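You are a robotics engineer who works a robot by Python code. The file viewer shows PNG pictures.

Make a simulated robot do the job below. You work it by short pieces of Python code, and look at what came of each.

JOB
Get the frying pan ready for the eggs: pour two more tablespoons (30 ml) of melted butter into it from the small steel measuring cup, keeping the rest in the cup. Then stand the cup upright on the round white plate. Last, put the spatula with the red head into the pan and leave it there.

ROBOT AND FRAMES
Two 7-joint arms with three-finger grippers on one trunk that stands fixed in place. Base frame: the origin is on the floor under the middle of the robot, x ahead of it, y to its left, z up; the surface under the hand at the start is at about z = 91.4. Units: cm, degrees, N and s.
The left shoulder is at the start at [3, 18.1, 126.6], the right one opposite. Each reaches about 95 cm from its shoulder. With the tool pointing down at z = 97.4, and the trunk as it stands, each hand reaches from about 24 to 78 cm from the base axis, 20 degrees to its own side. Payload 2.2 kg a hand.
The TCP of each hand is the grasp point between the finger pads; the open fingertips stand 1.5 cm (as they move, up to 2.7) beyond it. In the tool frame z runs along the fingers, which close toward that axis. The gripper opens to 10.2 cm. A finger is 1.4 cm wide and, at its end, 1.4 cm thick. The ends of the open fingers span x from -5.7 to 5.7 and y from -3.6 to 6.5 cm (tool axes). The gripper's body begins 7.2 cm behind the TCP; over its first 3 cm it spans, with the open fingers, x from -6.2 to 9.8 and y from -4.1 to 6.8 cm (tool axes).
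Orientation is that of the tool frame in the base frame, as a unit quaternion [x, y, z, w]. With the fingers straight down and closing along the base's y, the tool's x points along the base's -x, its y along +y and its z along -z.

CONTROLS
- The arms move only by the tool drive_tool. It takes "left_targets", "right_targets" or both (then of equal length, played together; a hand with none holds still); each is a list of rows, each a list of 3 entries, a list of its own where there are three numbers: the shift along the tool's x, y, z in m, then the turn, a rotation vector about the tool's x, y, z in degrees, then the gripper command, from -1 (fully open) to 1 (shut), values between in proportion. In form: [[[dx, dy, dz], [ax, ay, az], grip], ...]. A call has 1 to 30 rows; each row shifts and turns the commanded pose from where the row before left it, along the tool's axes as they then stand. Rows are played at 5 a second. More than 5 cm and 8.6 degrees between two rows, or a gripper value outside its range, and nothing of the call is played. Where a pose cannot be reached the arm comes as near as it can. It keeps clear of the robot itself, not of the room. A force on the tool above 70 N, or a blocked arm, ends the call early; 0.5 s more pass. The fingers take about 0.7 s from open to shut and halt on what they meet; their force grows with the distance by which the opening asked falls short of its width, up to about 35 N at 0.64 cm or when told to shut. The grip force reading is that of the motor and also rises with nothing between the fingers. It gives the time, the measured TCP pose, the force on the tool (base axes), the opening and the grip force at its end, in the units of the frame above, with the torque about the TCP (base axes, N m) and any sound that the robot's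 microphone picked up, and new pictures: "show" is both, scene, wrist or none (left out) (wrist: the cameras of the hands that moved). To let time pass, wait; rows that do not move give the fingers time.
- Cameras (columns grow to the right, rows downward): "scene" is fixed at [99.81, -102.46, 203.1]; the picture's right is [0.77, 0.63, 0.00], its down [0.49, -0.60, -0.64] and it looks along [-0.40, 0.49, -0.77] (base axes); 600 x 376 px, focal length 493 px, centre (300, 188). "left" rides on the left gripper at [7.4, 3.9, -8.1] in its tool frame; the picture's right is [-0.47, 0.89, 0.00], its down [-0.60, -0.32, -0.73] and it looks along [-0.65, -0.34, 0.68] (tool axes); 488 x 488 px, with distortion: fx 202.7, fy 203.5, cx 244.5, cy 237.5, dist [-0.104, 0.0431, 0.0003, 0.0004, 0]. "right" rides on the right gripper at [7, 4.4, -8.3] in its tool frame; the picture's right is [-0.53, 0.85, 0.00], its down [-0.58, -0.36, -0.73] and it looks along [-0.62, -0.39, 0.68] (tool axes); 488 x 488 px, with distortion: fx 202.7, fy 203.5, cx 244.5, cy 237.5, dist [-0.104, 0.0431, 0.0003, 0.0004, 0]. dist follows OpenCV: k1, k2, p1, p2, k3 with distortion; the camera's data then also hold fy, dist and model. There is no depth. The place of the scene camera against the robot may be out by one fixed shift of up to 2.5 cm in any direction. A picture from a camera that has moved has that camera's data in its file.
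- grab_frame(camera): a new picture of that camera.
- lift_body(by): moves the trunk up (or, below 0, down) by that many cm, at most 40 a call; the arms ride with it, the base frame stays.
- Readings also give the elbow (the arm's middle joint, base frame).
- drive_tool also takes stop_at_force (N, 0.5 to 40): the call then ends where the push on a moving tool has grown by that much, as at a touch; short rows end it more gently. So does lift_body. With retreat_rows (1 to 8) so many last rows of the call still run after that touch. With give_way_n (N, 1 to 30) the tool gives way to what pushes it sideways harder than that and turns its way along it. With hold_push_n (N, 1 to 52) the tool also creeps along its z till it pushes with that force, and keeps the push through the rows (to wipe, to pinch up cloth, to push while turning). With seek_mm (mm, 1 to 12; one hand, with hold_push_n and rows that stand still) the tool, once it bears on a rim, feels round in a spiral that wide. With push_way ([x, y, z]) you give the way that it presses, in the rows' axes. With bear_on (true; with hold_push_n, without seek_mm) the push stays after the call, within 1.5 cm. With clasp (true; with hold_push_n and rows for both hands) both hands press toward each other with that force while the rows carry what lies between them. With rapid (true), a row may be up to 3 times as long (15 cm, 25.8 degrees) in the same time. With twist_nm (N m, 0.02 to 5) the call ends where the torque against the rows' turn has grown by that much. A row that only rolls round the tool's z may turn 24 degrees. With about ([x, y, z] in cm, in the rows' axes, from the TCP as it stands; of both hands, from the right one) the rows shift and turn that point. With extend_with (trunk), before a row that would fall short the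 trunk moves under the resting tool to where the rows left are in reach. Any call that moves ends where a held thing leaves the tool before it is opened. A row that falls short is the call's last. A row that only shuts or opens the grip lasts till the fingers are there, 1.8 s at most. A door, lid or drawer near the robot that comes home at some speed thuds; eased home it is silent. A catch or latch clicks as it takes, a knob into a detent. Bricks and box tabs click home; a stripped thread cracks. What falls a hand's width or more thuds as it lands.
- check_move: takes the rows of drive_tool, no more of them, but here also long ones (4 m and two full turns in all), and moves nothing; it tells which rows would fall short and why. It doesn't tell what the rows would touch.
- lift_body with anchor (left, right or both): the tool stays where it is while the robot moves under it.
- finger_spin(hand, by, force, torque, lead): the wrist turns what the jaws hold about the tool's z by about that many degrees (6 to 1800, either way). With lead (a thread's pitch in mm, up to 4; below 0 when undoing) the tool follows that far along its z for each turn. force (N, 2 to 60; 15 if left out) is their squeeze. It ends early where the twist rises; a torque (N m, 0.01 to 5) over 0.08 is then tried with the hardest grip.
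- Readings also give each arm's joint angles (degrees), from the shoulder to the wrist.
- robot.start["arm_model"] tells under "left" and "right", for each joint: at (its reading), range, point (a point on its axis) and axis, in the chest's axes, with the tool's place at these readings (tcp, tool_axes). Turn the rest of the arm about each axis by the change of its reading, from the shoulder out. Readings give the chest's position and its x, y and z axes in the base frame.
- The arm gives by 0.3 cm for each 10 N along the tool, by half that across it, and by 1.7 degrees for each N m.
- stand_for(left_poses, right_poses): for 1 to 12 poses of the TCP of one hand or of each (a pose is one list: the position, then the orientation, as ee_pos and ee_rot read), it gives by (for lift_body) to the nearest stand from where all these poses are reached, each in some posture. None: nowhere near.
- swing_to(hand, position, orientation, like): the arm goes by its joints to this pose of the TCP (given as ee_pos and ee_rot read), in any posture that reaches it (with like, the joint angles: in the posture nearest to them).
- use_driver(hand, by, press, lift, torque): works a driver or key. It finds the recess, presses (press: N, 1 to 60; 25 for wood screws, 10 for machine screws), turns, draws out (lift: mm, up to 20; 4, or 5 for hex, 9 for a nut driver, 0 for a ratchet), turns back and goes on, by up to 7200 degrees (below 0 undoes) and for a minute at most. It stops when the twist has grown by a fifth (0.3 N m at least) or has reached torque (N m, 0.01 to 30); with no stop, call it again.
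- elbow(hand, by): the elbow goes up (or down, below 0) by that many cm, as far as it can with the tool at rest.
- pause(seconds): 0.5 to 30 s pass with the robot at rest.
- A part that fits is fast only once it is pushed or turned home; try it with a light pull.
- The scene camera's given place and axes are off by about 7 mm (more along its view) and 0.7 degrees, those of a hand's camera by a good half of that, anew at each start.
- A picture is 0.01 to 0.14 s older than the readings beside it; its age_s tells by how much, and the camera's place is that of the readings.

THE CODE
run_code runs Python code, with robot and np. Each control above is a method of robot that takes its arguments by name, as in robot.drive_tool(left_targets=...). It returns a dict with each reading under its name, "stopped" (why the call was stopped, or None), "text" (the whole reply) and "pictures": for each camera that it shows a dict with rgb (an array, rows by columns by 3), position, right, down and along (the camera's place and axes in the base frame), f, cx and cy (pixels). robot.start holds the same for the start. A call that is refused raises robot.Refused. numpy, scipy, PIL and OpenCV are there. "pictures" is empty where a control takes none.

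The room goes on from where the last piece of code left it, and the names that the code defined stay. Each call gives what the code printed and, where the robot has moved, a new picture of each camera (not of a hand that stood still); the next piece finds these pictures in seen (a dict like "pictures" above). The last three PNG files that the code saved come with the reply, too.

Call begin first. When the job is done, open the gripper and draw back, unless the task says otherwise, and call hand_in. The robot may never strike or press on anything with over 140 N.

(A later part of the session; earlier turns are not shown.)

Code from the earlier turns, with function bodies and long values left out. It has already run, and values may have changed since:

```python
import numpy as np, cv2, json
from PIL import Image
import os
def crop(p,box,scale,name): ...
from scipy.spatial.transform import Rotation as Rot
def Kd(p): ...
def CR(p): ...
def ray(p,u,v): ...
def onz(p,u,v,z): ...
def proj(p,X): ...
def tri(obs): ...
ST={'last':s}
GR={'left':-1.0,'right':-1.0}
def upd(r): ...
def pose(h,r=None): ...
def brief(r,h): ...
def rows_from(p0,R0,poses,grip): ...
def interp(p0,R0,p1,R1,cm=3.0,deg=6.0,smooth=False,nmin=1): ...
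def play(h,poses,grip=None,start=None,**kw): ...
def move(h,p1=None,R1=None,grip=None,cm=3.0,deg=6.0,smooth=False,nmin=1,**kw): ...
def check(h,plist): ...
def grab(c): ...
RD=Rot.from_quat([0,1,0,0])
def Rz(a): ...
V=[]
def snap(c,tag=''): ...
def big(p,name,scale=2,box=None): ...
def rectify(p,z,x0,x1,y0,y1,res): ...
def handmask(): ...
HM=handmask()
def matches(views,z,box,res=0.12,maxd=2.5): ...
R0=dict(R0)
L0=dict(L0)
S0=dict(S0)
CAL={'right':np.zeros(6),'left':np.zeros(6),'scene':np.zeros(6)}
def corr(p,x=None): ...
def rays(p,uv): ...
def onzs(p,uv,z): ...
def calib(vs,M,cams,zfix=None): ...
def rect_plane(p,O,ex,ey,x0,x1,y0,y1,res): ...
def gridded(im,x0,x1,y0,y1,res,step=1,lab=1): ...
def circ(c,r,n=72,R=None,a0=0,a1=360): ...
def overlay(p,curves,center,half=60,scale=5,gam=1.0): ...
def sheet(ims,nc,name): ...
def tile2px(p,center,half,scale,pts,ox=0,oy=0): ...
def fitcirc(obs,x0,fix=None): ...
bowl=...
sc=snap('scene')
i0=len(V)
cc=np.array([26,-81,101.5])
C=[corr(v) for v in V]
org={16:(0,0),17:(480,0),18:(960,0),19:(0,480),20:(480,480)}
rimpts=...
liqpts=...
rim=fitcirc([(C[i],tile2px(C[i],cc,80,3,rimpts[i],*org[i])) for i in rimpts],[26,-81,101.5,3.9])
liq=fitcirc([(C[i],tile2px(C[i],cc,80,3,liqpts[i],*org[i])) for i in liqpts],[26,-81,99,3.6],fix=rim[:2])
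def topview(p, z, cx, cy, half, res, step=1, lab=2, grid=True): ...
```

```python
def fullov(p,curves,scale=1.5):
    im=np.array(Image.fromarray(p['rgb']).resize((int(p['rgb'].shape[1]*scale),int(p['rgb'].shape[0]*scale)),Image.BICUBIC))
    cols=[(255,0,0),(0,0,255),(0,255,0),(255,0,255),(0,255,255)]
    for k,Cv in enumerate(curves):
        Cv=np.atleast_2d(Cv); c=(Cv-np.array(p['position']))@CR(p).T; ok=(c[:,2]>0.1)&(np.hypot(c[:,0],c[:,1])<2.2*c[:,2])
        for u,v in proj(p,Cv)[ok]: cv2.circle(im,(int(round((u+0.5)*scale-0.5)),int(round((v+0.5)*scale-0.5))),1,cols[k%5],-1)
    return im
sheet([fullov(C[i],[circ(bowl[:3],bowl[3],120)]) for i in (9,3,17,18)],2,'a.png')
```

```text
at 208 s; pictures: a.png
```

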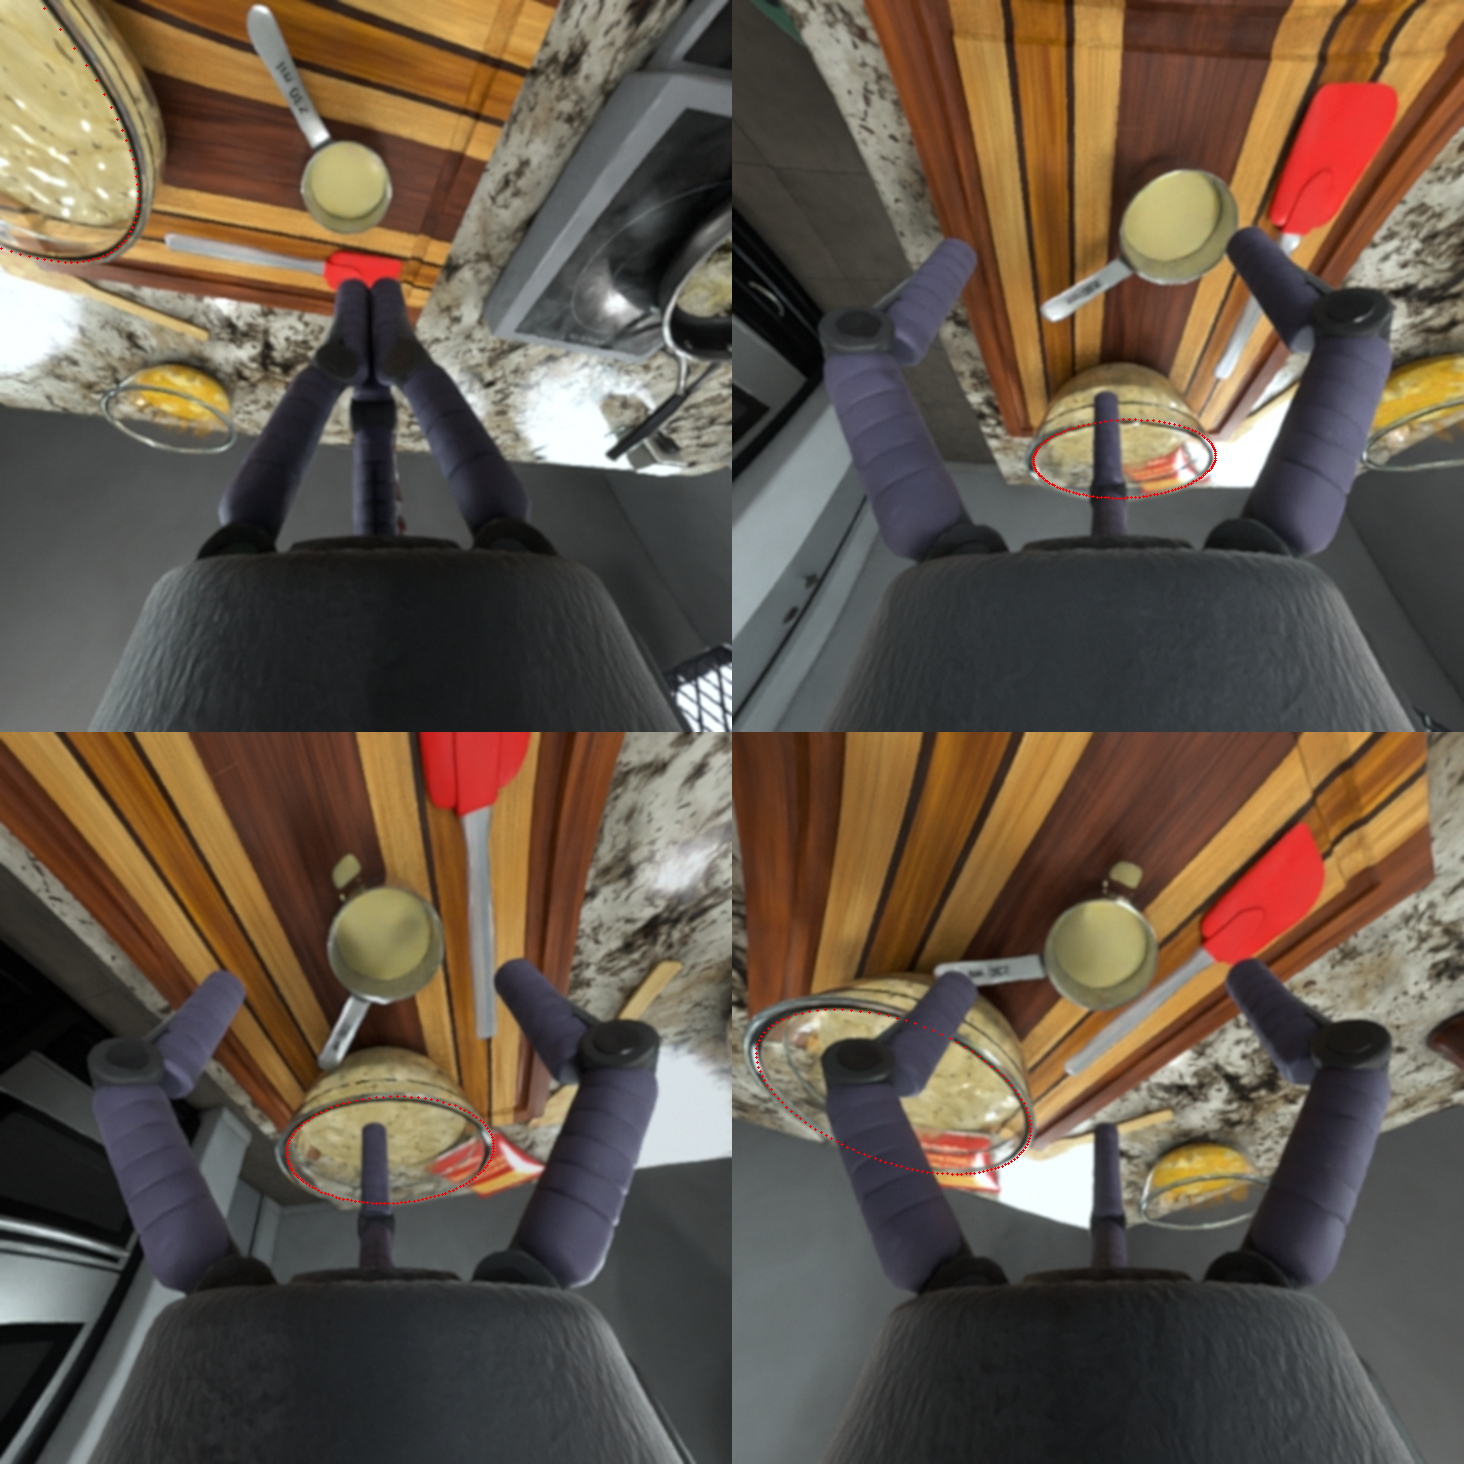

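```python
bowl=np.array([7.8,-91.2,106.7,11.2])
move('right',[27,-78,120],Rz(0)*RD,smooth=True,cm=2,deg=7)
def Rtilt(az,tilt,yaw):
    # tool z leaning by tilt toward base azimuth az; yaw = spin of the upright tool
    ax=np.array([np.sin(np.radians(az)),-np.cos(np.radians(az)),0])
    return Rot.from_rotvec(ax*np.radians(tilt))*Rz(yaw)*RD
print(Rtilt(0,30,0).apply([0,0,1]))
LV=[]
for (P,R) in [([57,-5,128],Rtilt(-60,15,-40)),([58,-15,122],Rtilt(-60,10,-30)),([68,-3,116],Rtilt(0,10,0)),([76,5,114],Rtilt(0,25,30)),([70,-8,118],Rtilt(0,15,75))]:
    check('left',[(P,R)])
    move('left',P,R,smooth=True,cm=3,deg=7)
    snap('left','survey'); LV.append(len(V)-1)
sheet([V[i]['rgb'] for i in LV],3,'a.png')
```

```text
right t 211.0 stop None pos [ 26.89 -77.82 120.2 ] q [-0.006  1.     0.001  0.   ] F [0.4, 0.3, 0.9] T [0.0, 0.0, 0.02] w 9.98 gf 0.1 J [64.8, 24.1, 8.3, 55.0, -8.6, 74.3, -64.4]
[ 0.5   0.   -0.87]
every row is in reach
left t 214.1 stop None pos [ 56.83  -4.82 128.23] q [ 0.338  0.932 -0.084  0.1  ] F [-0.5, 0.3, 0.1] T [0.0, -0.03, -0.02] w 10.0 gf 0.0 J [-26.1, 33.5, -0.2, 84.4, -11.0, 58.9, -9.8]
view 21 left survey [ 52.61   4.48 133.76]
every row is in reach
left t 216.5 stop None pos [ 57.99 -15.07 121.88] q [ 0.26   0.962 -0.061  0.064] F [-0.6, -0.6, -0.3] T [0.0, -0.04, -0.01] w 10.0 gf 0.0 J [-32.8, 48.7, 1.0, 71.4, -14.1, 61.2, 8.6]
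view 22 left survey [ 52.78  -6.74 128.31]
every row is in reach
left t 219.3 stop None pos [ 68.05  -3.26 115.96] q [ 0.002  0.996 -0.001  0.085] F [0.1, 0.5, -0.3] T [-0.02, -0.02, -0.01] w 10.0 gf 0.1 J [-21.3, 55.6, 0.9, 62.5, -25.2, 61.1, 31.7]
view 23 left survey [ 59.32   0.88 122.57]
every row is in reach
left t 221.9 stop None pos [ 75.96   5.22 113.95] q [-0.255  0.943 -0.055  0.206] F [0.4, -0.4, -0.3] T [0.01, -0.01, 0.01] w 10.0 gf 0.0 J [-13.2, 53.6, 4.1, 62.6, -35.2, 43.8, 61.5]
view 24 left survey [ 64.9    4.92 117.76]
every row is in reach
left t 225.1 stop None pos [ 70.04  -8.05 117.91] q [-0.602  0.788 -0.076  0.103] F [0.5, -0.2, -0.1] T [0.01, -0.02, 0.04] w 10.0 gf 0.1 J [-25.5, 58.8, 3.0, 53.0, -27.5, 62.5, 110.0]
view 25 left survey [ 62.44 -14.03 124.34]
at 226 s; pictures: scene, right, left, a.png
```

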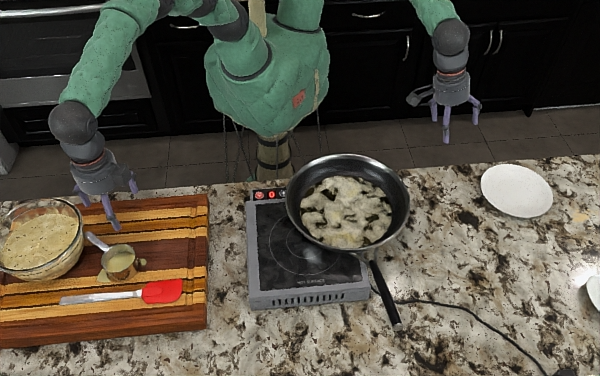

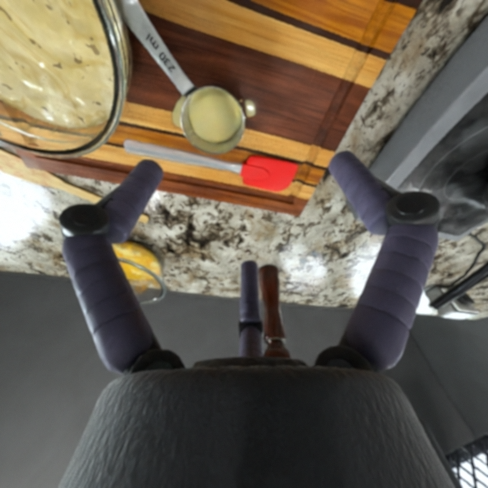

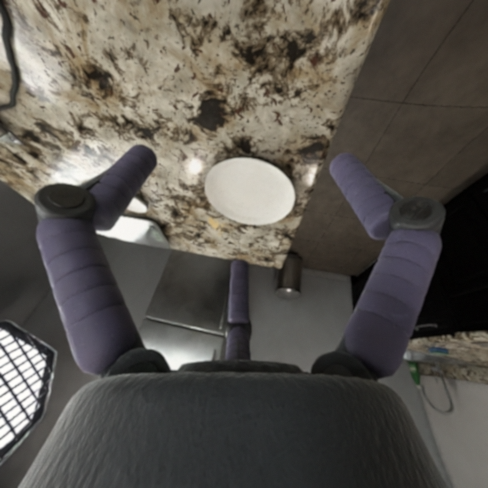

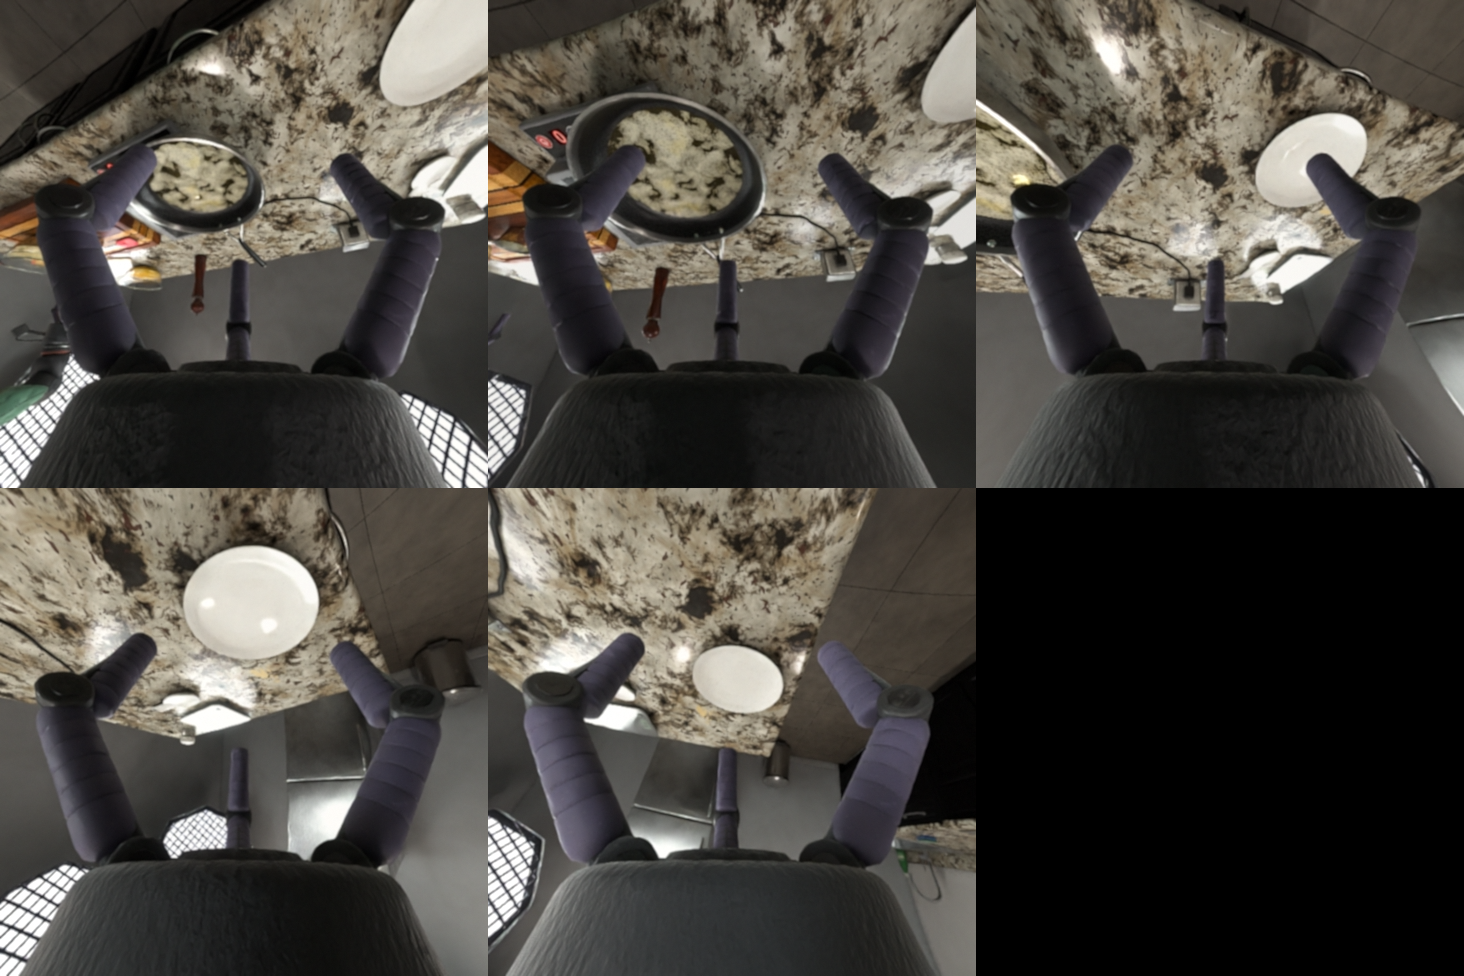

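```python
HMr=HM.copy(); HM=np.minimum(HMr,np.roll(HMr,(-6,-14),(0,1)))
vs2=[L0]+[V[i] for i in LV]+[S0,R0,V[0],V[4]]
M2=matches(vs2,91.4,(30,125,-100,35),res=0.15,maxd=3)
x=calib(vs2,M2,['left','scene'])
```

```text
(0, 1, 349) (0, 2, 254) (0, 3, 197) (0, 4, 34) (0, 5, 87) (0, 6, 59) (0, 7, 63) (0, 8, 1) (0, 9, 0) (1, 2, 397) (1, 3, 352) (1, 4, 88) (1, 5, 185) (1, 6, 72) (1, 7, 61) (1, 8, 1) (1, 9, 1) (2, 3, 303) (2, 4, 84) (2, 5, 187) (2, 6, 47) (2, 7, 66) (2, 8, 1) (2, 9, 3) (3, 4, 142) (3, 5, 275) (3, 6, 64) (3, 7, 20) (3, 8, 0) (3, 9, 3) (4, 5, 154) (4, 6, 17) (4, 7, 3) (4, 8, 0) (4, 9, 0) (5, 6, 89) (5, 7, 14) (5, 8, 0) (5, 9, 0) (6, 7, 19) (6, 8, 15) (6, 9, 14) (7, 8, 66) (7, 9, 17) (8, 9, 48) 
median err 0.40573917119979264 inl 0.946521287642783 z 91.23462928841508 before 3.3313926785660675
left [ 0.23  0.7   0.58 -0.15  0.07  0.17] [0.02 0.03 0.02 0.03 0.03 0.03]
scene [-0.73  0.69  1.25 -0.48  0.18 -0.26] [0.14 0.12 0.09 0.07 0.07 0.06]
[[-0.01  0.02  0.1   0.05  0.01  0.07]
 [ 0.03 -0.01 -0.03  0.02 -0.01 -0.07]
 [-0.01 -0.04  0.01 -0.02  0.05 -0.02]
 [ 0.04  0.04 -0.01 -0.02 -0.12  0.04]
 [ 0.    0.05 -0.02  0.02  0.    0.03]
 [-0.05 -0.06 -0.05 -0.05  0.07 -0.04]
 [-0.    0.    0.   -0.    0.   -0.  ]
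 [ 0.01 -0.02 -0.08  0.   -0.14  0.15]
 [ 0.03 -0.02  0.02 -0.03 -0.06  0.02]
 [ 0.   -0.03 -0.02 -0.01 -0.06  0.04]]
at 226 s; pictures: none, as the robot has not moved
```

```python
vs3=[L0]+[V[i] for i in LV]+[S0,R0]+V[0:5]+[V[18],V[19],V[20]]
M3=matches(vs3,91.3,(0,125,-130,35),res=0.15,maxd=3)
rng=np.random.default_rng(0)
from collections import defaultdict
Gp=defaultdict(list)
for m in M3: Gp[m[:2]].append(m)
M3s=[g[k] for g in Gp.values() if len(g)>=6 for k in rng.permutation(len(g))[:60]]
x=calib(vs3,M3s,['left','scene','right'])
CAL['left'],CAL['scene'],CAL['right']=x[:6].copy(),x[6:12].copy(),x[12:18].copy(); ZC=x[18]
C=[corr(v) for v in V]; cS,cR,cL=corr(S0),corr(R0),corr(L0)
plate=fitcirc([(C[24],np.array([(184,603-488),(252,545-488),(319,602-488),(252,660-488),(203,562-488),(300,562-488),(300,642-488),(203,642-488)])),
 (C[25],np.array([(693-488,675-488),(735-488,645-488),(783-488,682-488),(742-488,713-488)])),(C[23],np.array([(1256-976,170),(1330-976,113),(1367-976,145),(1290-976,207)])),
 (cS,np.array([(220+782/3,130+165/3),(220+865/3,130+101/3),(220+1000/3,130+203/3),(220+915/3,130+264/3)]))],[90,7,93,10])
pan=fitcirc([(cS,np.array([(220+196/3,130+205/3),(220+375/3,130+70/3),(220+572/3,130+225/3),(220+395/3,130+366/3),(220+240/3,130+115/3),(220+520/3,130+125/3),(220+520/3,130+325/3),(220+250/3,130+315/3)])),
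 (C[22],np.array([(567-488,150),(640-488,92),(767-488,190),(700-488,243),(720-488,112)])),(cR,np.array([(293,175),(400,73),(449,110),(345,215)]))],[57,-33,104,15])
sheet([fullov(p,[circ(pan[:3],pan[3],120),circ(plate[:3],plate[3],90)]) for p in (C[22],C[24],cR,cL)],2,'a.png')
```

```text
(0, 1, 343) (0, 2, 262) (0, 3, 192) (0, 4, 29) (0, 5, 95) (0, 6, 61) (0, 7, 55) (0, 8, 1) (0, 9, 2) (0, 10, 6) (0, 11, 0) (0, 12, 0) (0, 13, 0) (0, 14, 1) (0, 15, 0) (1, 2, 427) (1, 3, 326) (1, 4, 70) (1, 5, 185) (1, 6, 73) (1, 7, 75) (1, 8, 3) (1, 9, 1) (1, 10, 1) (1, 11, 0) (1, 12, 2) (1, 13, 0) (1, 14, 0) (1, 15, 5) (2, 3, 305) (2, 4, 71) (2, 5, 194) (2, 6, 50) (2, 7, 74) (2, 8, 1) (2, 9, 2) (2, 10, 0) (2, 11, 0) (2, 12, 4) (2, 13, 0) (2, 14, 1) (2, 15, 0) (3, 4, 141) (3, 5, 280) (3, 6, 81) (3, 7, 20) (3, 8, 0) (3, 9, 3) (3, 10, 0) (3, 11, 0) (3, 12, 1) (3, 13, 0) (3, 14, 1) (3, 15, 1) (4, 5, 140) (4, 6, 17) (4, 7, 2) (4, 8, 0) (4, 9, 0) (4, 10, 0) (4, 11, 0) (4, 12, 0) (4, 13, 0) (4, 14, 0) (4, 15, 0) (5, 6, 75) (5, 7, 18) (5, 8, 0) (5, 9, 0) (5, 10, 0) (5, 11, 0) (5, 12, 0) (5, 13, 0) (5, 14, 0) (5, 15, 0) (6, 7, 30) (6, 8, 17) (6, 9, 10) (6, 10, 17) (6, 11, 4) (6, 12, 15) (6, 13, 10) (6, 14, 9) (6, 15, 10) (7, 8, 87) (7, 9, 39) (7, 10, 67) (7, 11, 4) (7, 12, 35) (7, 13, 6) (7, 14, 33) (7, 15, 30) (8, 9, 200) (8, 10, 112) (8, 11, 14) (8, 12, 71) (8, 13, 65) (8, 14, 152) (8, 15, 47) (9, 10, 69) (9, 11, 20) (9, 12, 49) (9, 13, 44) (9, 14, 120) (9, 15, 33) (10, 11, 30) (10, 12, 19) (10, 13, 26) (10, 14, 64) (10, 15, 21) (11, 12, 16) (11, 13, 15) (11, 14, 14) (11, 15, 2) (12, 13, 58) (12, 14, 98) (12, 15, 163) (13, 14, 82) (13, 15, 32) (14, 15, 56) 
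median err 0.45624633883191634 inl 0.8733788395904437 z 91.50241643015363 before 2.478054689023359
left [ 0.23  0.88  0.42 -0.18  0.06  0.22] [0.03 0.09 0.07 0.03 0.03 0.03]
scene [-0.7   0.57  1.33 -0.53  0.19 -0.24] [0.11 0.13 0.1  0.06 0.07 0.06]
right [-0.1   0.42  0.16 -0.16 -0.2  -0.27] [0.02 0.09 0.08 0.03 0.03 0.03]
[[-0.01  0.    0.06  0.02  0.02  0.07]
 [ 0.    0.   -0.01  0.04  0.01 -0.06]
 [-0.03 -0.03  0.02 -0.03  0.06  0.  ]
 [ 0.05  0.01 -0.03 -0.01 -0.1   0.03]
 [ 0.01  0.05 -0.01  0.03 -0.02  0.02]
 [-0.02 -0.03 -0.02 -0.05  0.03 -0.06]
 [-0.    0.    0.   -0.    0.   -0.  ]
 [-0.    0.   -0.08 -0.03 -0.05  0.04]
 [ 0.03 -0.02  0.06 -0.   -0.06 -0.06]
 [-0.02  0.02  0.07  0.    0.04 -0.03]
 [-0.01  0.05 -0.02  0.07  0.   -0.04]
 [-0.01 -0.03  0.   -0.04  0.02  0.06]
 [ 0.03  0.01  0.03  0.03  0.   -0.03]
 [-0.   -0.01 -0.02  0.04 -0.02  0.01]
 [-0.01 -0.04  0.02 -0.05  0.02  0.04]
 [-0.01  0.01 -0.07 -0.02  0.05  0.  ]]
[89.06  6.59 93.39 10.06] rms 0.13720765910158564
[ 57.92 -33.99 103.98  15.97] rms 0.10828735464888531
at 226 s; pictures: a.png
```

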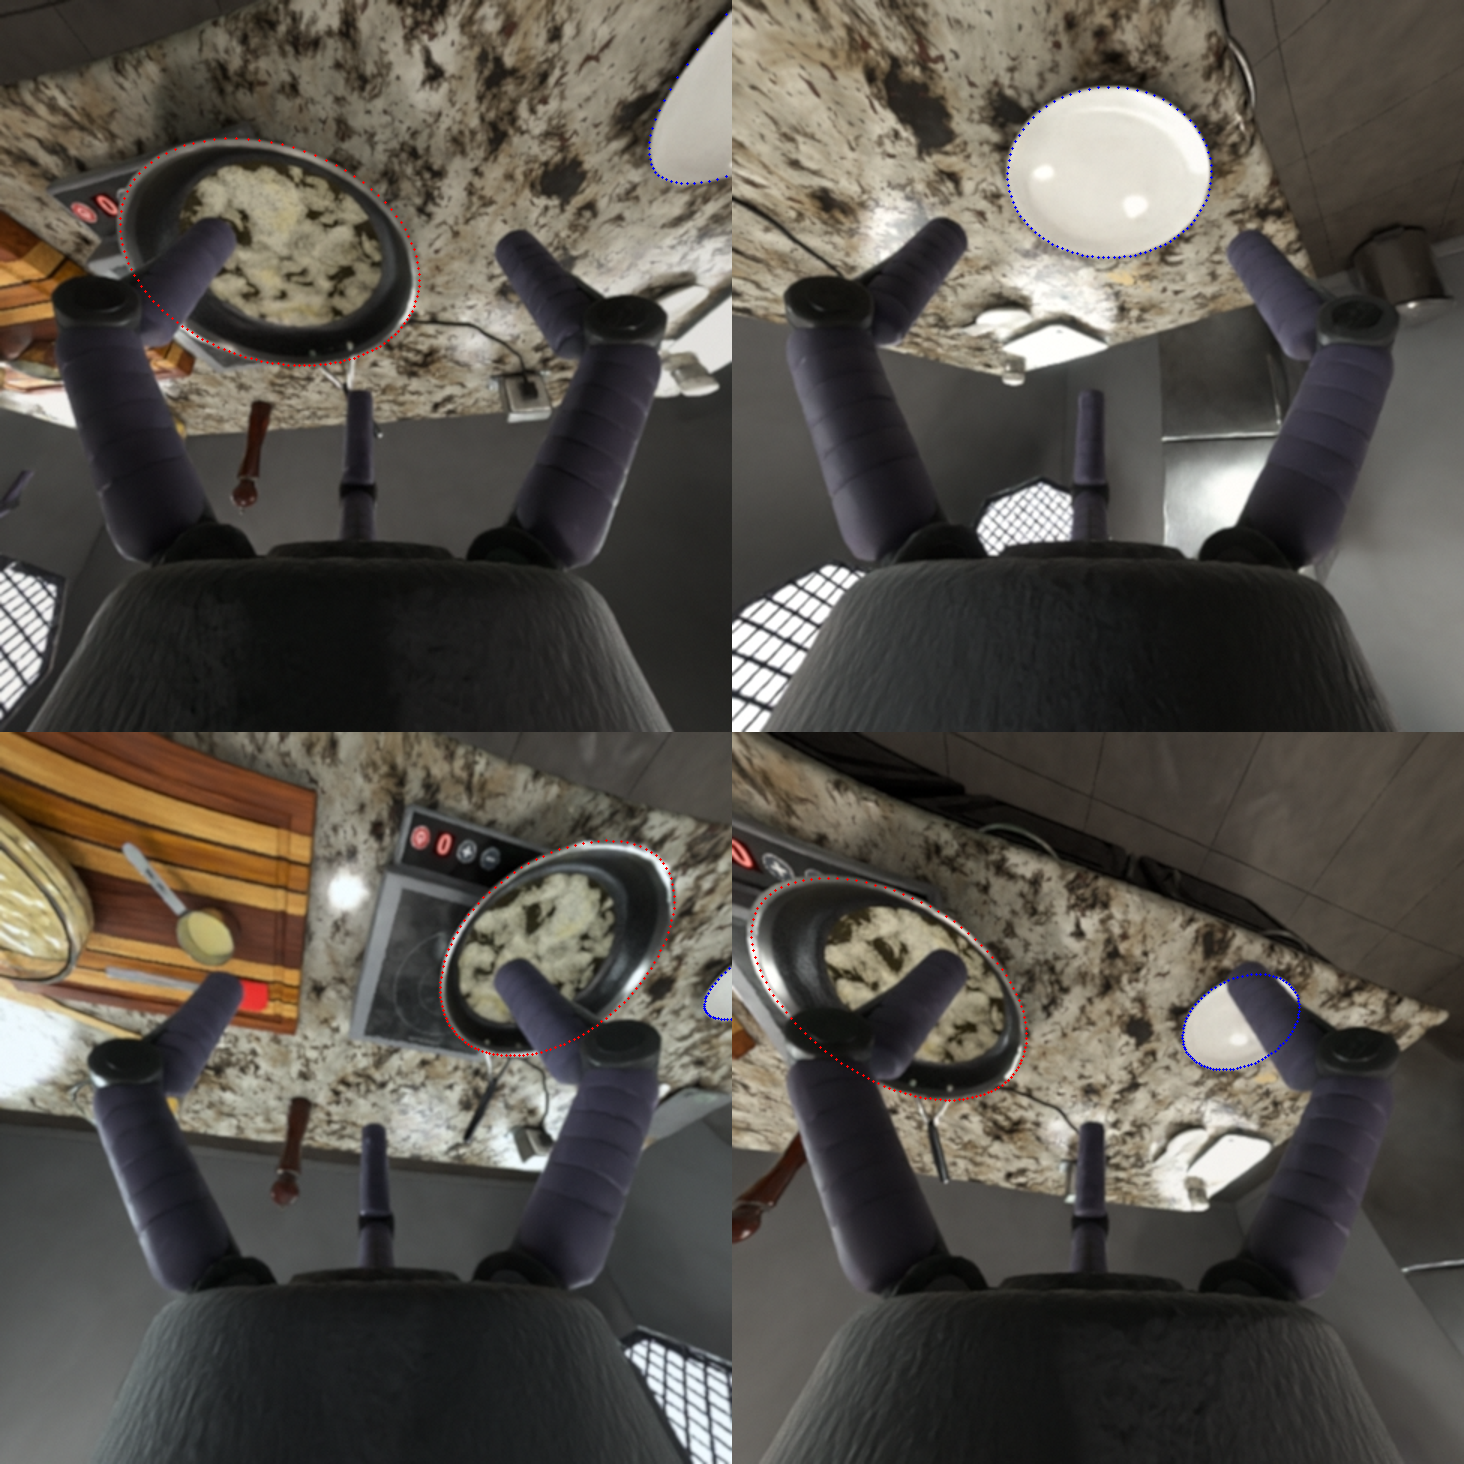

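```python
move('left',[52,24,128],Rtilt(-80,25,-50),smooth=True,cm=4,deg=7)
def zscan(pa,pb,cx,cy,half,zs,res=0.15):
    out=[]
    for z in zs:
        a=cv2.cvtColor(topview(pa,z,cx,cy,half,res,grid=False),cv2.COLOR_RGB2GRAY).astype(float); b=cv2.cvtColor(topview(pb,z,cx,cy,half,res,grid=False),cv2.COLOR_RGB2GRAY).astype(float)
        a-=cv2.GaussianBlur(a,(0,0),8); b-=cv2.GaussianBlur(b,(0,0),8)
        out.append((a*b).sum()/np.sqrt((a*a).sum()*(b*b).sum()))
    k=int(np.argmax(out)); return round(float(zs[k]),2),round(out[k],2)
print('pan floor',zscan(cS,C[22],59,-33,5,np.arange(95,103,0.1)),zscan(C[21],C[22],60,-32,5,np.arange(95,103,0.1)),zscan(cS,C[21],60,-32,5,np.arange(95,103,0.1)))
print('board',zscan(C[1],C[3],29,-66,4,np.arange(93,98,0.1),0.08),zscan(C[2],C[4],30,-68,4,np.arange(93,98,0.1),0.08),zscan(C[16],C[18],31,-72,3,np.arange(93,98,0.1),0.08))
rim=fitcirc([(C[i],tile2px(corr(V[i],np.array([-0.09,0.37,0.32,-0.23,-0.04,-0.41])),np.array([26,-81,101.5]),80,3,rimpts[i],*org[i])) for i in rimpts],[26,-81,101.5,3.9])
def P7(p,R): return [float(v) for v in p]+[float(v) for v in R.as_quat()]
def Rpour(lipaz,th): # wrist leans toward the lip, tool z leans away from it
    return Rtilt(lipaz+180,th,lipaz-30)
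check('right',[([25,-81.4,112],Rz(-88)*RD),([25,-81.4,101.6],Rz(-88)*RD),([28,-74,104],Rz(-88)*RD),([30,-70,114],Rz(-60)*RD),([58,-36,114],Rpour(85,0)),([58,-36,109],Rpour(85,35)),([58,-36,108],Rpour(85,70)),([58,-36,114],Rpour(85,0)),([70,-8,114],Rz(-80)*RD),([70,-8,97],Rz(-80)*RD)])
for al in (25,30,35,40,45):
    d=np.array([np.cos(np.radians(16)),np.sin(np.radians(16)),0])
    P=np.array([89.1,6.6,98])-8*d
    print(al,robot.stand_for(right_poses=[P7(P,Rtilt(16,al,16))])['text'])
```

```text
left t 231.7 stop None pos [ 51.74  24.15 127.9 ] q [ 0.413  0.883 -0.179  0.129] F [-0.3, -0.2, 0.0] T [0.01, -0.01, 0.02] w 10.0 gf 0.0 J [8.8, 13.0, 4.6, 93.2, 6.4, 65.4, -62.2]
pan floor (99.1, np.float64(0.92)) (98.9, np.float64(0.93)) (99.0, np.float64(0.9))
board (95.4, np.float64(0.85)) (96.4, np.float64(0.64)) (96.7, np.float64(0.38))
[ 24.99 -81.38 101.72   3.99] rms 0.1117619882439754
every row is in reach
25 by: None
30 by: None
35 by: -10.0
40 by: -10.0
45 by: -10.0
at 232 s; pictures: scene, left
```

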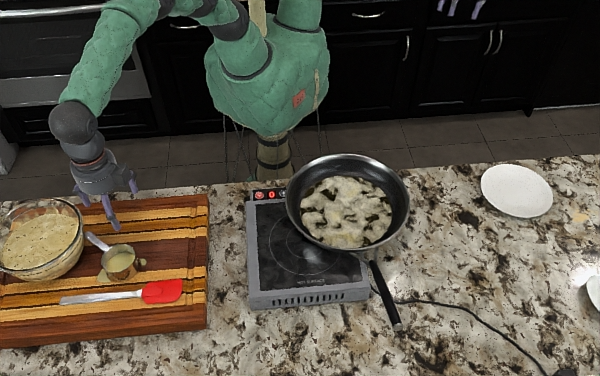

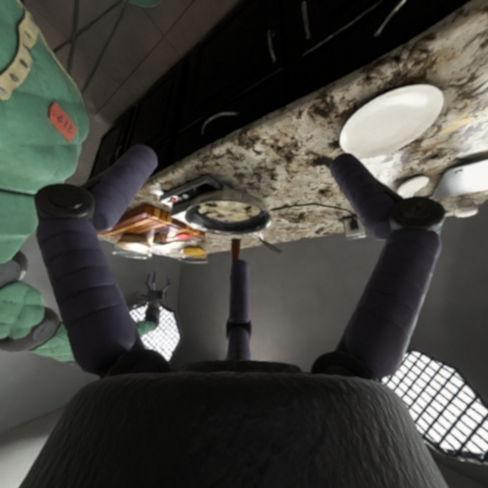

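```python
RG=Rz(-88)*RD
move('right',[25,-81.38,114],RG,smooth=True,cm=2,deg=7)
move('right',[25,-81.38,108],RG,grip=-0.9,cm=0.5,stop_at_force=3)
p=snap('right','pre'); cp=corr(p)
sheet([overlay(cp,[circ(rim[:3],rim[3])],rim[:3],80,5),topview(cp,rim[2],24,-81,8,0.02)],2,'a.png')
```

```text
right t 235.9 stop None pos [ 25.08 -81.53 113.96] q [0.696 0.718 0.    0.001] F [-0.4, 0.3, -0.2] T [0.02, -0.01, 0.01] w 9.98 gf 0.0 J [68.6, 32.6, 8.7, 48.0, -7.5, 71.9, 20.8]
right t 238.9 stop None pos [ 24.98 -81.42 107.84] q [0.697 0.717 0.    0.002] F [-1.0, -0.5, 0.6] T [-0.01, 0.03, -0.01] w 9.47 gf 0.0 J [69.4, 34.3, 11.8, 49.8, -7.5, 64.9, 21.0]
view 26 right pre [ 29.06 -74.18 116.23]
at 239 s; pictures: scene, right, a.png
```

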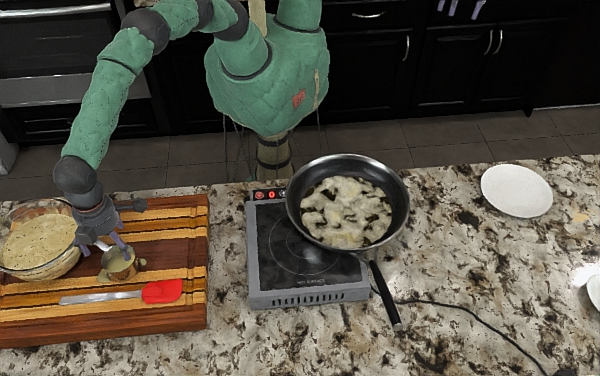

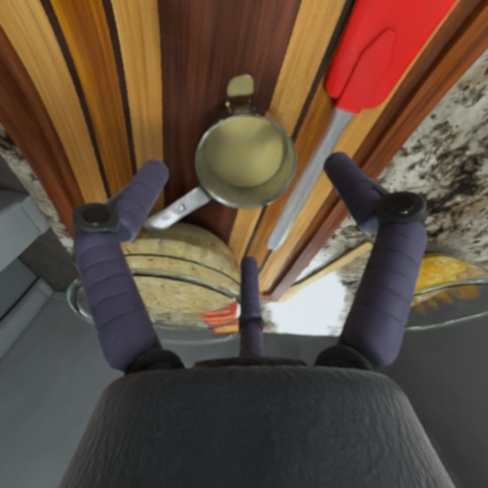

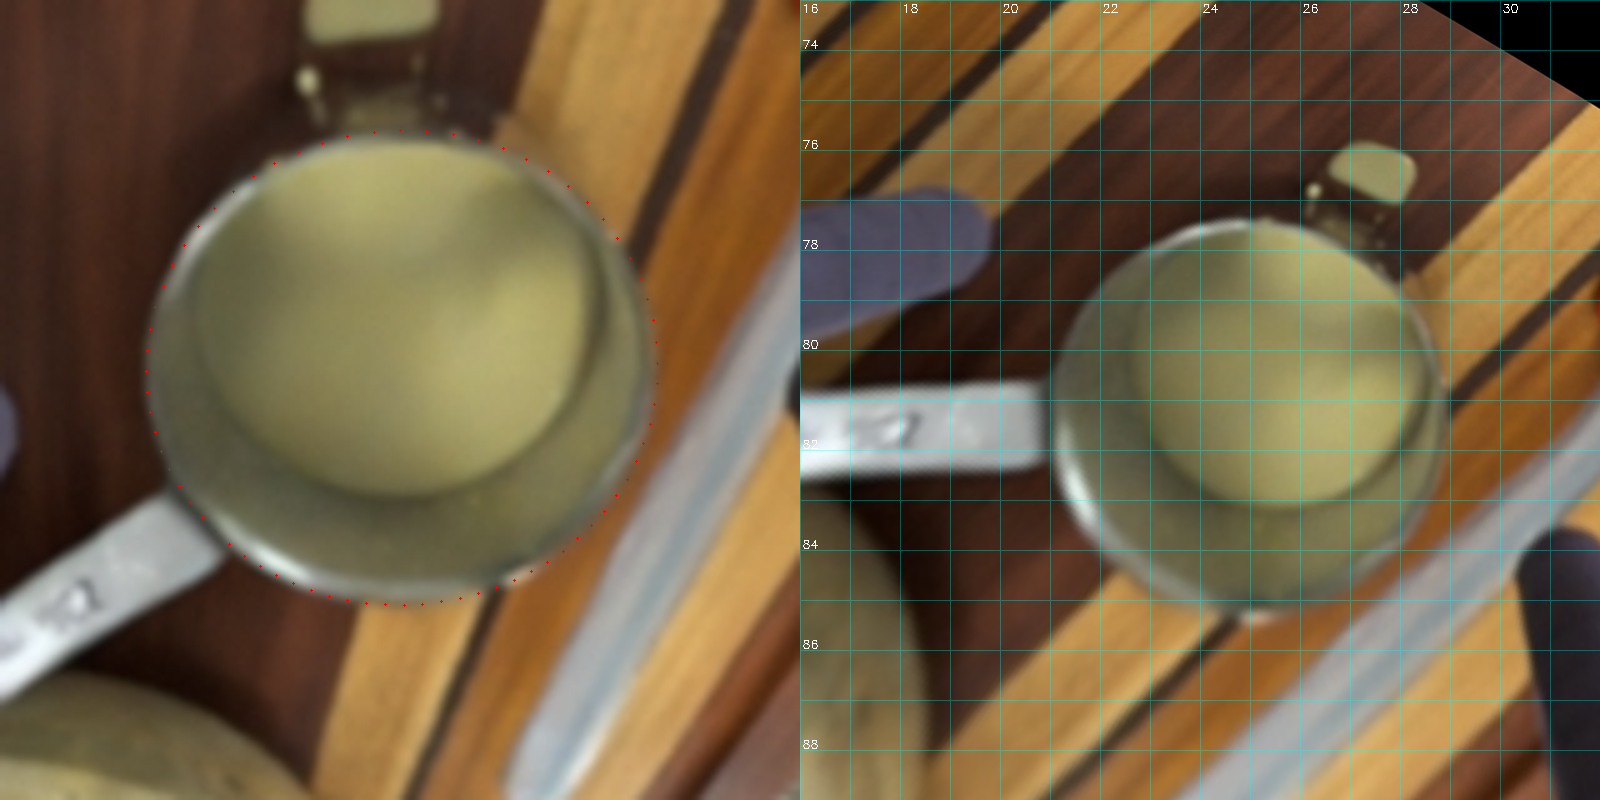

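```python
move('right',[24.98,-81.4,104.6],RG,grip=-1,cm=0.4,stop_at_force=3)
p=snap('right','pre2'); cp=corr(p); a=overlay(cp,[circ(rim[:3],rim[3])],rim[:3],90,4)
move('right',[24.98,-81.4,101.7],RG,cm=0.3,stop_at_force=3)
p=snap('right','pre3'); cp=corr(p); b=overlay(cp,[circ(rim[:3],rim[3])],rim[:3],90,4)
sheet([a,b],2,'a.png'); print(pose('right')[0])
```

```text
right t 241.7 stop None pos [ 24.98 -81.38 104.72] q [ 0.693  0.721 -0.001  0.001] F [0.3, 0.0, 0.5] T [0.01, 0.0, 0.01] w 9.96 gf 0.0 J [69.8, 36.6, 12.8, 49.4, -7.7, 62.2, 20.5]
view 27 right pre2 [ 29.14 -74.32 112.99]
right t 244.9 stop None pos [ 25.07 -81.24 101.77] q [ 0.694  0.72   0.    -0.001] F [0.1, 0.0, 0.6] T [0.01, -0.04, 0.02] w 9.96 gf 0.0 J [70.0, 39.2, 13.3, 48.4, -7.8, 60.4, 20.6]
view 28 right pre3 [ 29.06 -74.29 110.13]
[ 25.08 -81.25 101.78]
at 245 s; pictures: scene, right, a.png
```

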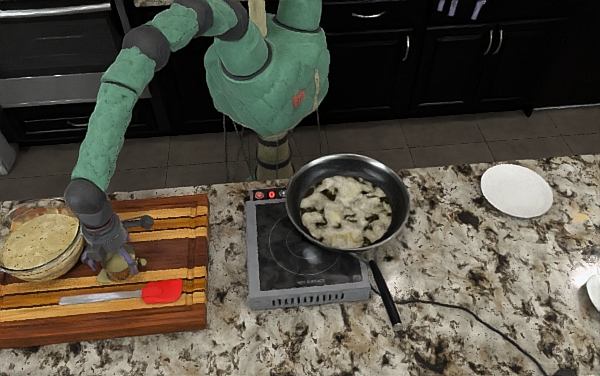

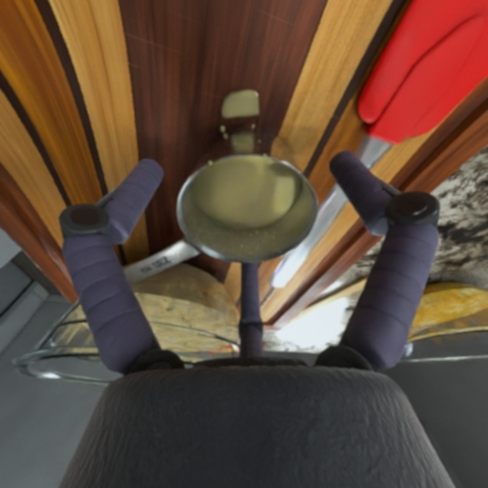

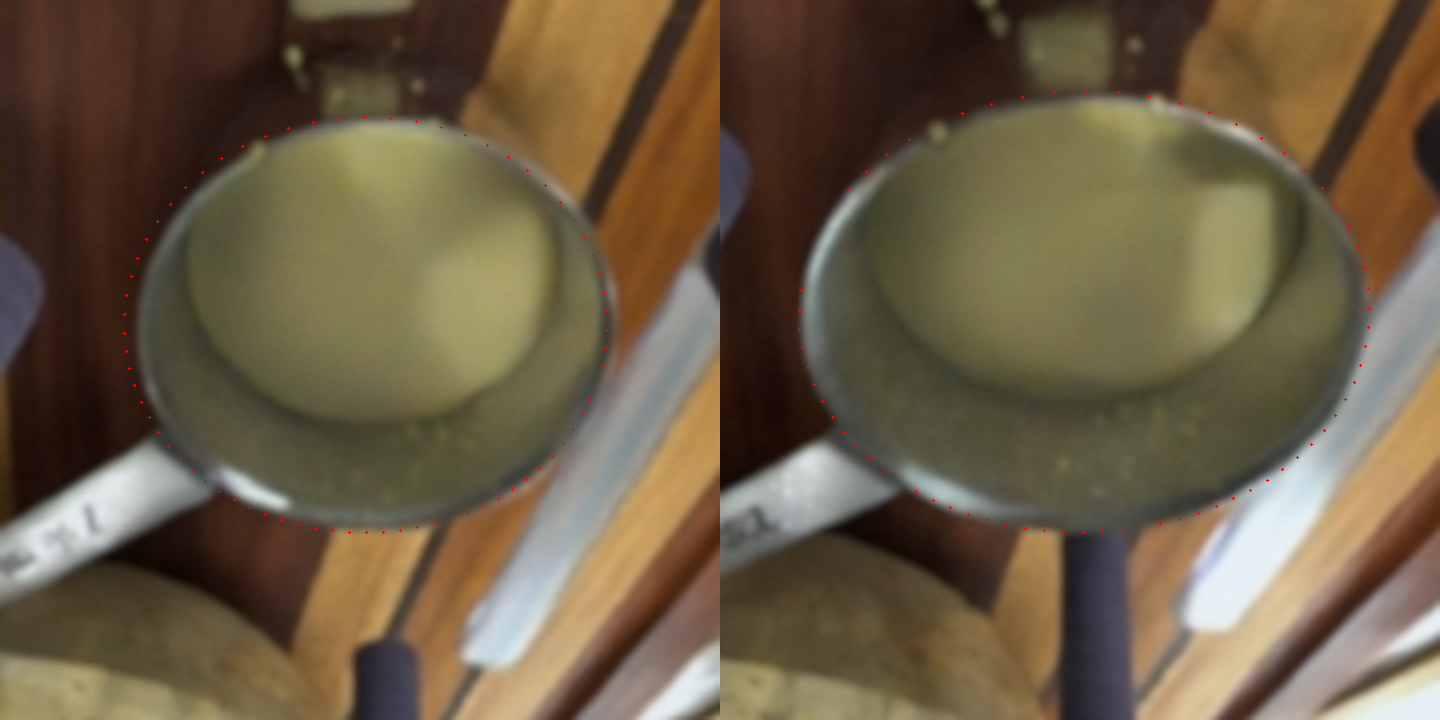

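```python
def gripseq(h,gs):
    r=upd(robot.drive_tool(**{h+'_targets':[[[0,0,0],[0,0,0],float(g)] for g in gs]})); GR[h]=gs[-1]; brief(r,h); return r
gripseq('right',[-0.85,-0.72,-0.72])
gripseq('right',[-0.64,-0.64,-0.56,-0.56,-0.48,-0.48,-0.40,-0.40,-0.40])
p=snap('right','held0'); cp=corr(p); sheet([overlay(cp,[circ(rim[:3],rim[3])],rim[:3],110,4)],1,'a.png'); print(ST['last']['right_mean force'])
```

```text
right t 246.4 stop None pos [ 24.95 -81.43 101.82] q [ 0.694  0.72   0.    -0.003] F [-0.2, -0.1, 0.0] T [-0.02, -0.02, -0.02] w 8.55 gf 0.0 J [70.0, 39.5, 13.1, 48.1, -7.9, 60.7, 20.6]
right t 249.5 stop None pos [ 24.94 -81.36 101.82] q [ 0.693  0.721 -0.002 -0.002] F [0.5, -0.5, 0.9] T [-0.04, -0.02, 0.02] w 7.54 gf 33.9 J [69.9, 39.0, 13.4, 48.5, -8.1, 60.2, 20.8]
view 29 right held0 [ 29.15 -74.24 110.08]
[0.36, -0.39, 0.16]
at 250 s; pictures: scene, right, a.png
```

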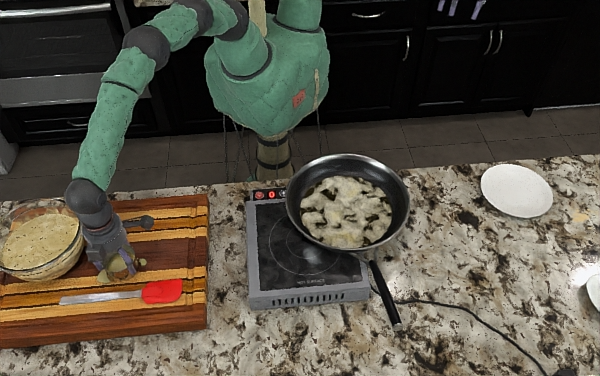

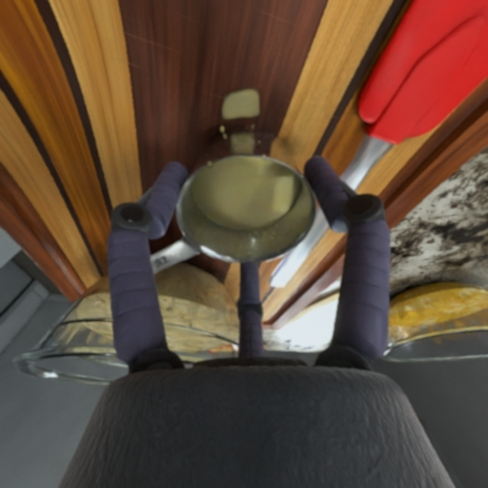

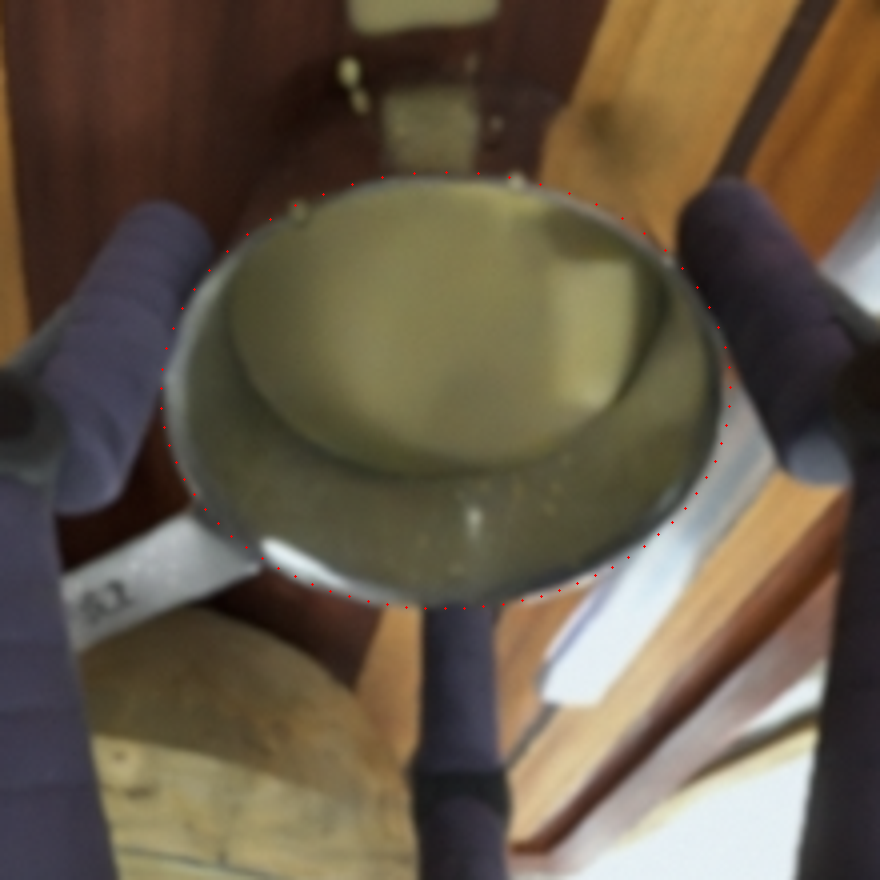

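```python
P0,Rg=pose('right')
move('right',P0+[0.1,0.3,1.3],RG,cm=0.25,smooth=True)
p=snap('right','lift1'); print(ST['last']['right_mean force'])
move('right',P0+[2,7,2.2],RG,cm=0.6,smooth=True)
move('right',[30,-70,113],RG,cm=1.0,smooth=True)
r=upd(robot.pause(seconds=5)); print(r['right_mean force'])
p=snap('right','lift2'); cp=corr(p)
def cupov(p,curves_tool,half=110,scale=4,gam=0.8):
    cp=corr(p); tp,tR=tool_of(p)
    return overlay(cp,[tp+tR.apply(c) for c in curves_tool],tp+tR.apply([0,0,0.3]),half,scale,gam)
# exact mount (nominal) from averaged readings
MT={}
for h in ('right','left'):
    vv=[v for v in V if v['cam']==h]
    t=np.mean([v['tR'].inv().apply(np.array(v['position'])-v['tp']) for v in vv],0)
    Rm=Rot.concatenate([v['tR'].inv()*Rot.from_matrix(CR(v).T) for v in vv]).mean()
    MT[h]=(t,Rm); print(h,t,np.std([v['tR'].inv().apply(np.array(v['position'])-v['tp']) for v in vv],0))
def tool_of(p):
    t,Rm=MT[p['cam']]; R=Rot.from_matrix(CR(p).T)*Rm.inv(); return np.array(p['position'])-R.apply(t),R
sheet([cupov(V[29],[circ([0,0,0.1],3.95)]),cupov(p,[circ([0,0,0.1],3.95)])],2,'a.png')
```

```text
right t 252.0 stop None pos [ 25.06 -81.03 103.12] q [ 0.697  0.717  0.003 -0.002] F [0.5, 0.5, -0.5] T [0.03, 0.02, 0.01] w 7.47 gf 33.2 J [69.8, 37.6, 13.3, 49.4, -7.5, 61.2, 21.0]
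view 30 right lift1 [ 29.1  -74.05 111.46]
[0.09, -0.31, -1.6]
right t 257.0 stop None pos [ 26.77 -74.39 103.85] q [ 0.694  0.72  -0.001  0.002] F [-0.2, -0.5, -1.6] T [0.04, -0.05, -0.03] w 7.47 gf 33.5 J [65.8, 24.2, 20.9, 64.4, -10.2, 52.2, 26.9]
right t 260.7 stop None pos [ 29.94 -69.92 113.16] q [ 0.693  0.721 -0.002  0.001] F [0.3, -0.3, -1.4] T [0.04, 0.0, -0.04] w 7.47 gf 33.0 J [59.3, 13.7, 20.0, 70.6, -12.1, 58.5, 33.2]
[-0.03, 0.01, -1.36]
view 31 right lift2 [ 34.06 -62.76 121.32]
right [ 6.97  4.37 -8.3 ] [0.09 0.1  0.08]
left [ 7.44  3.95 -8.06] [0.1  0.1  0.09]
at 266 s; pictures: scene, right, a.png
```

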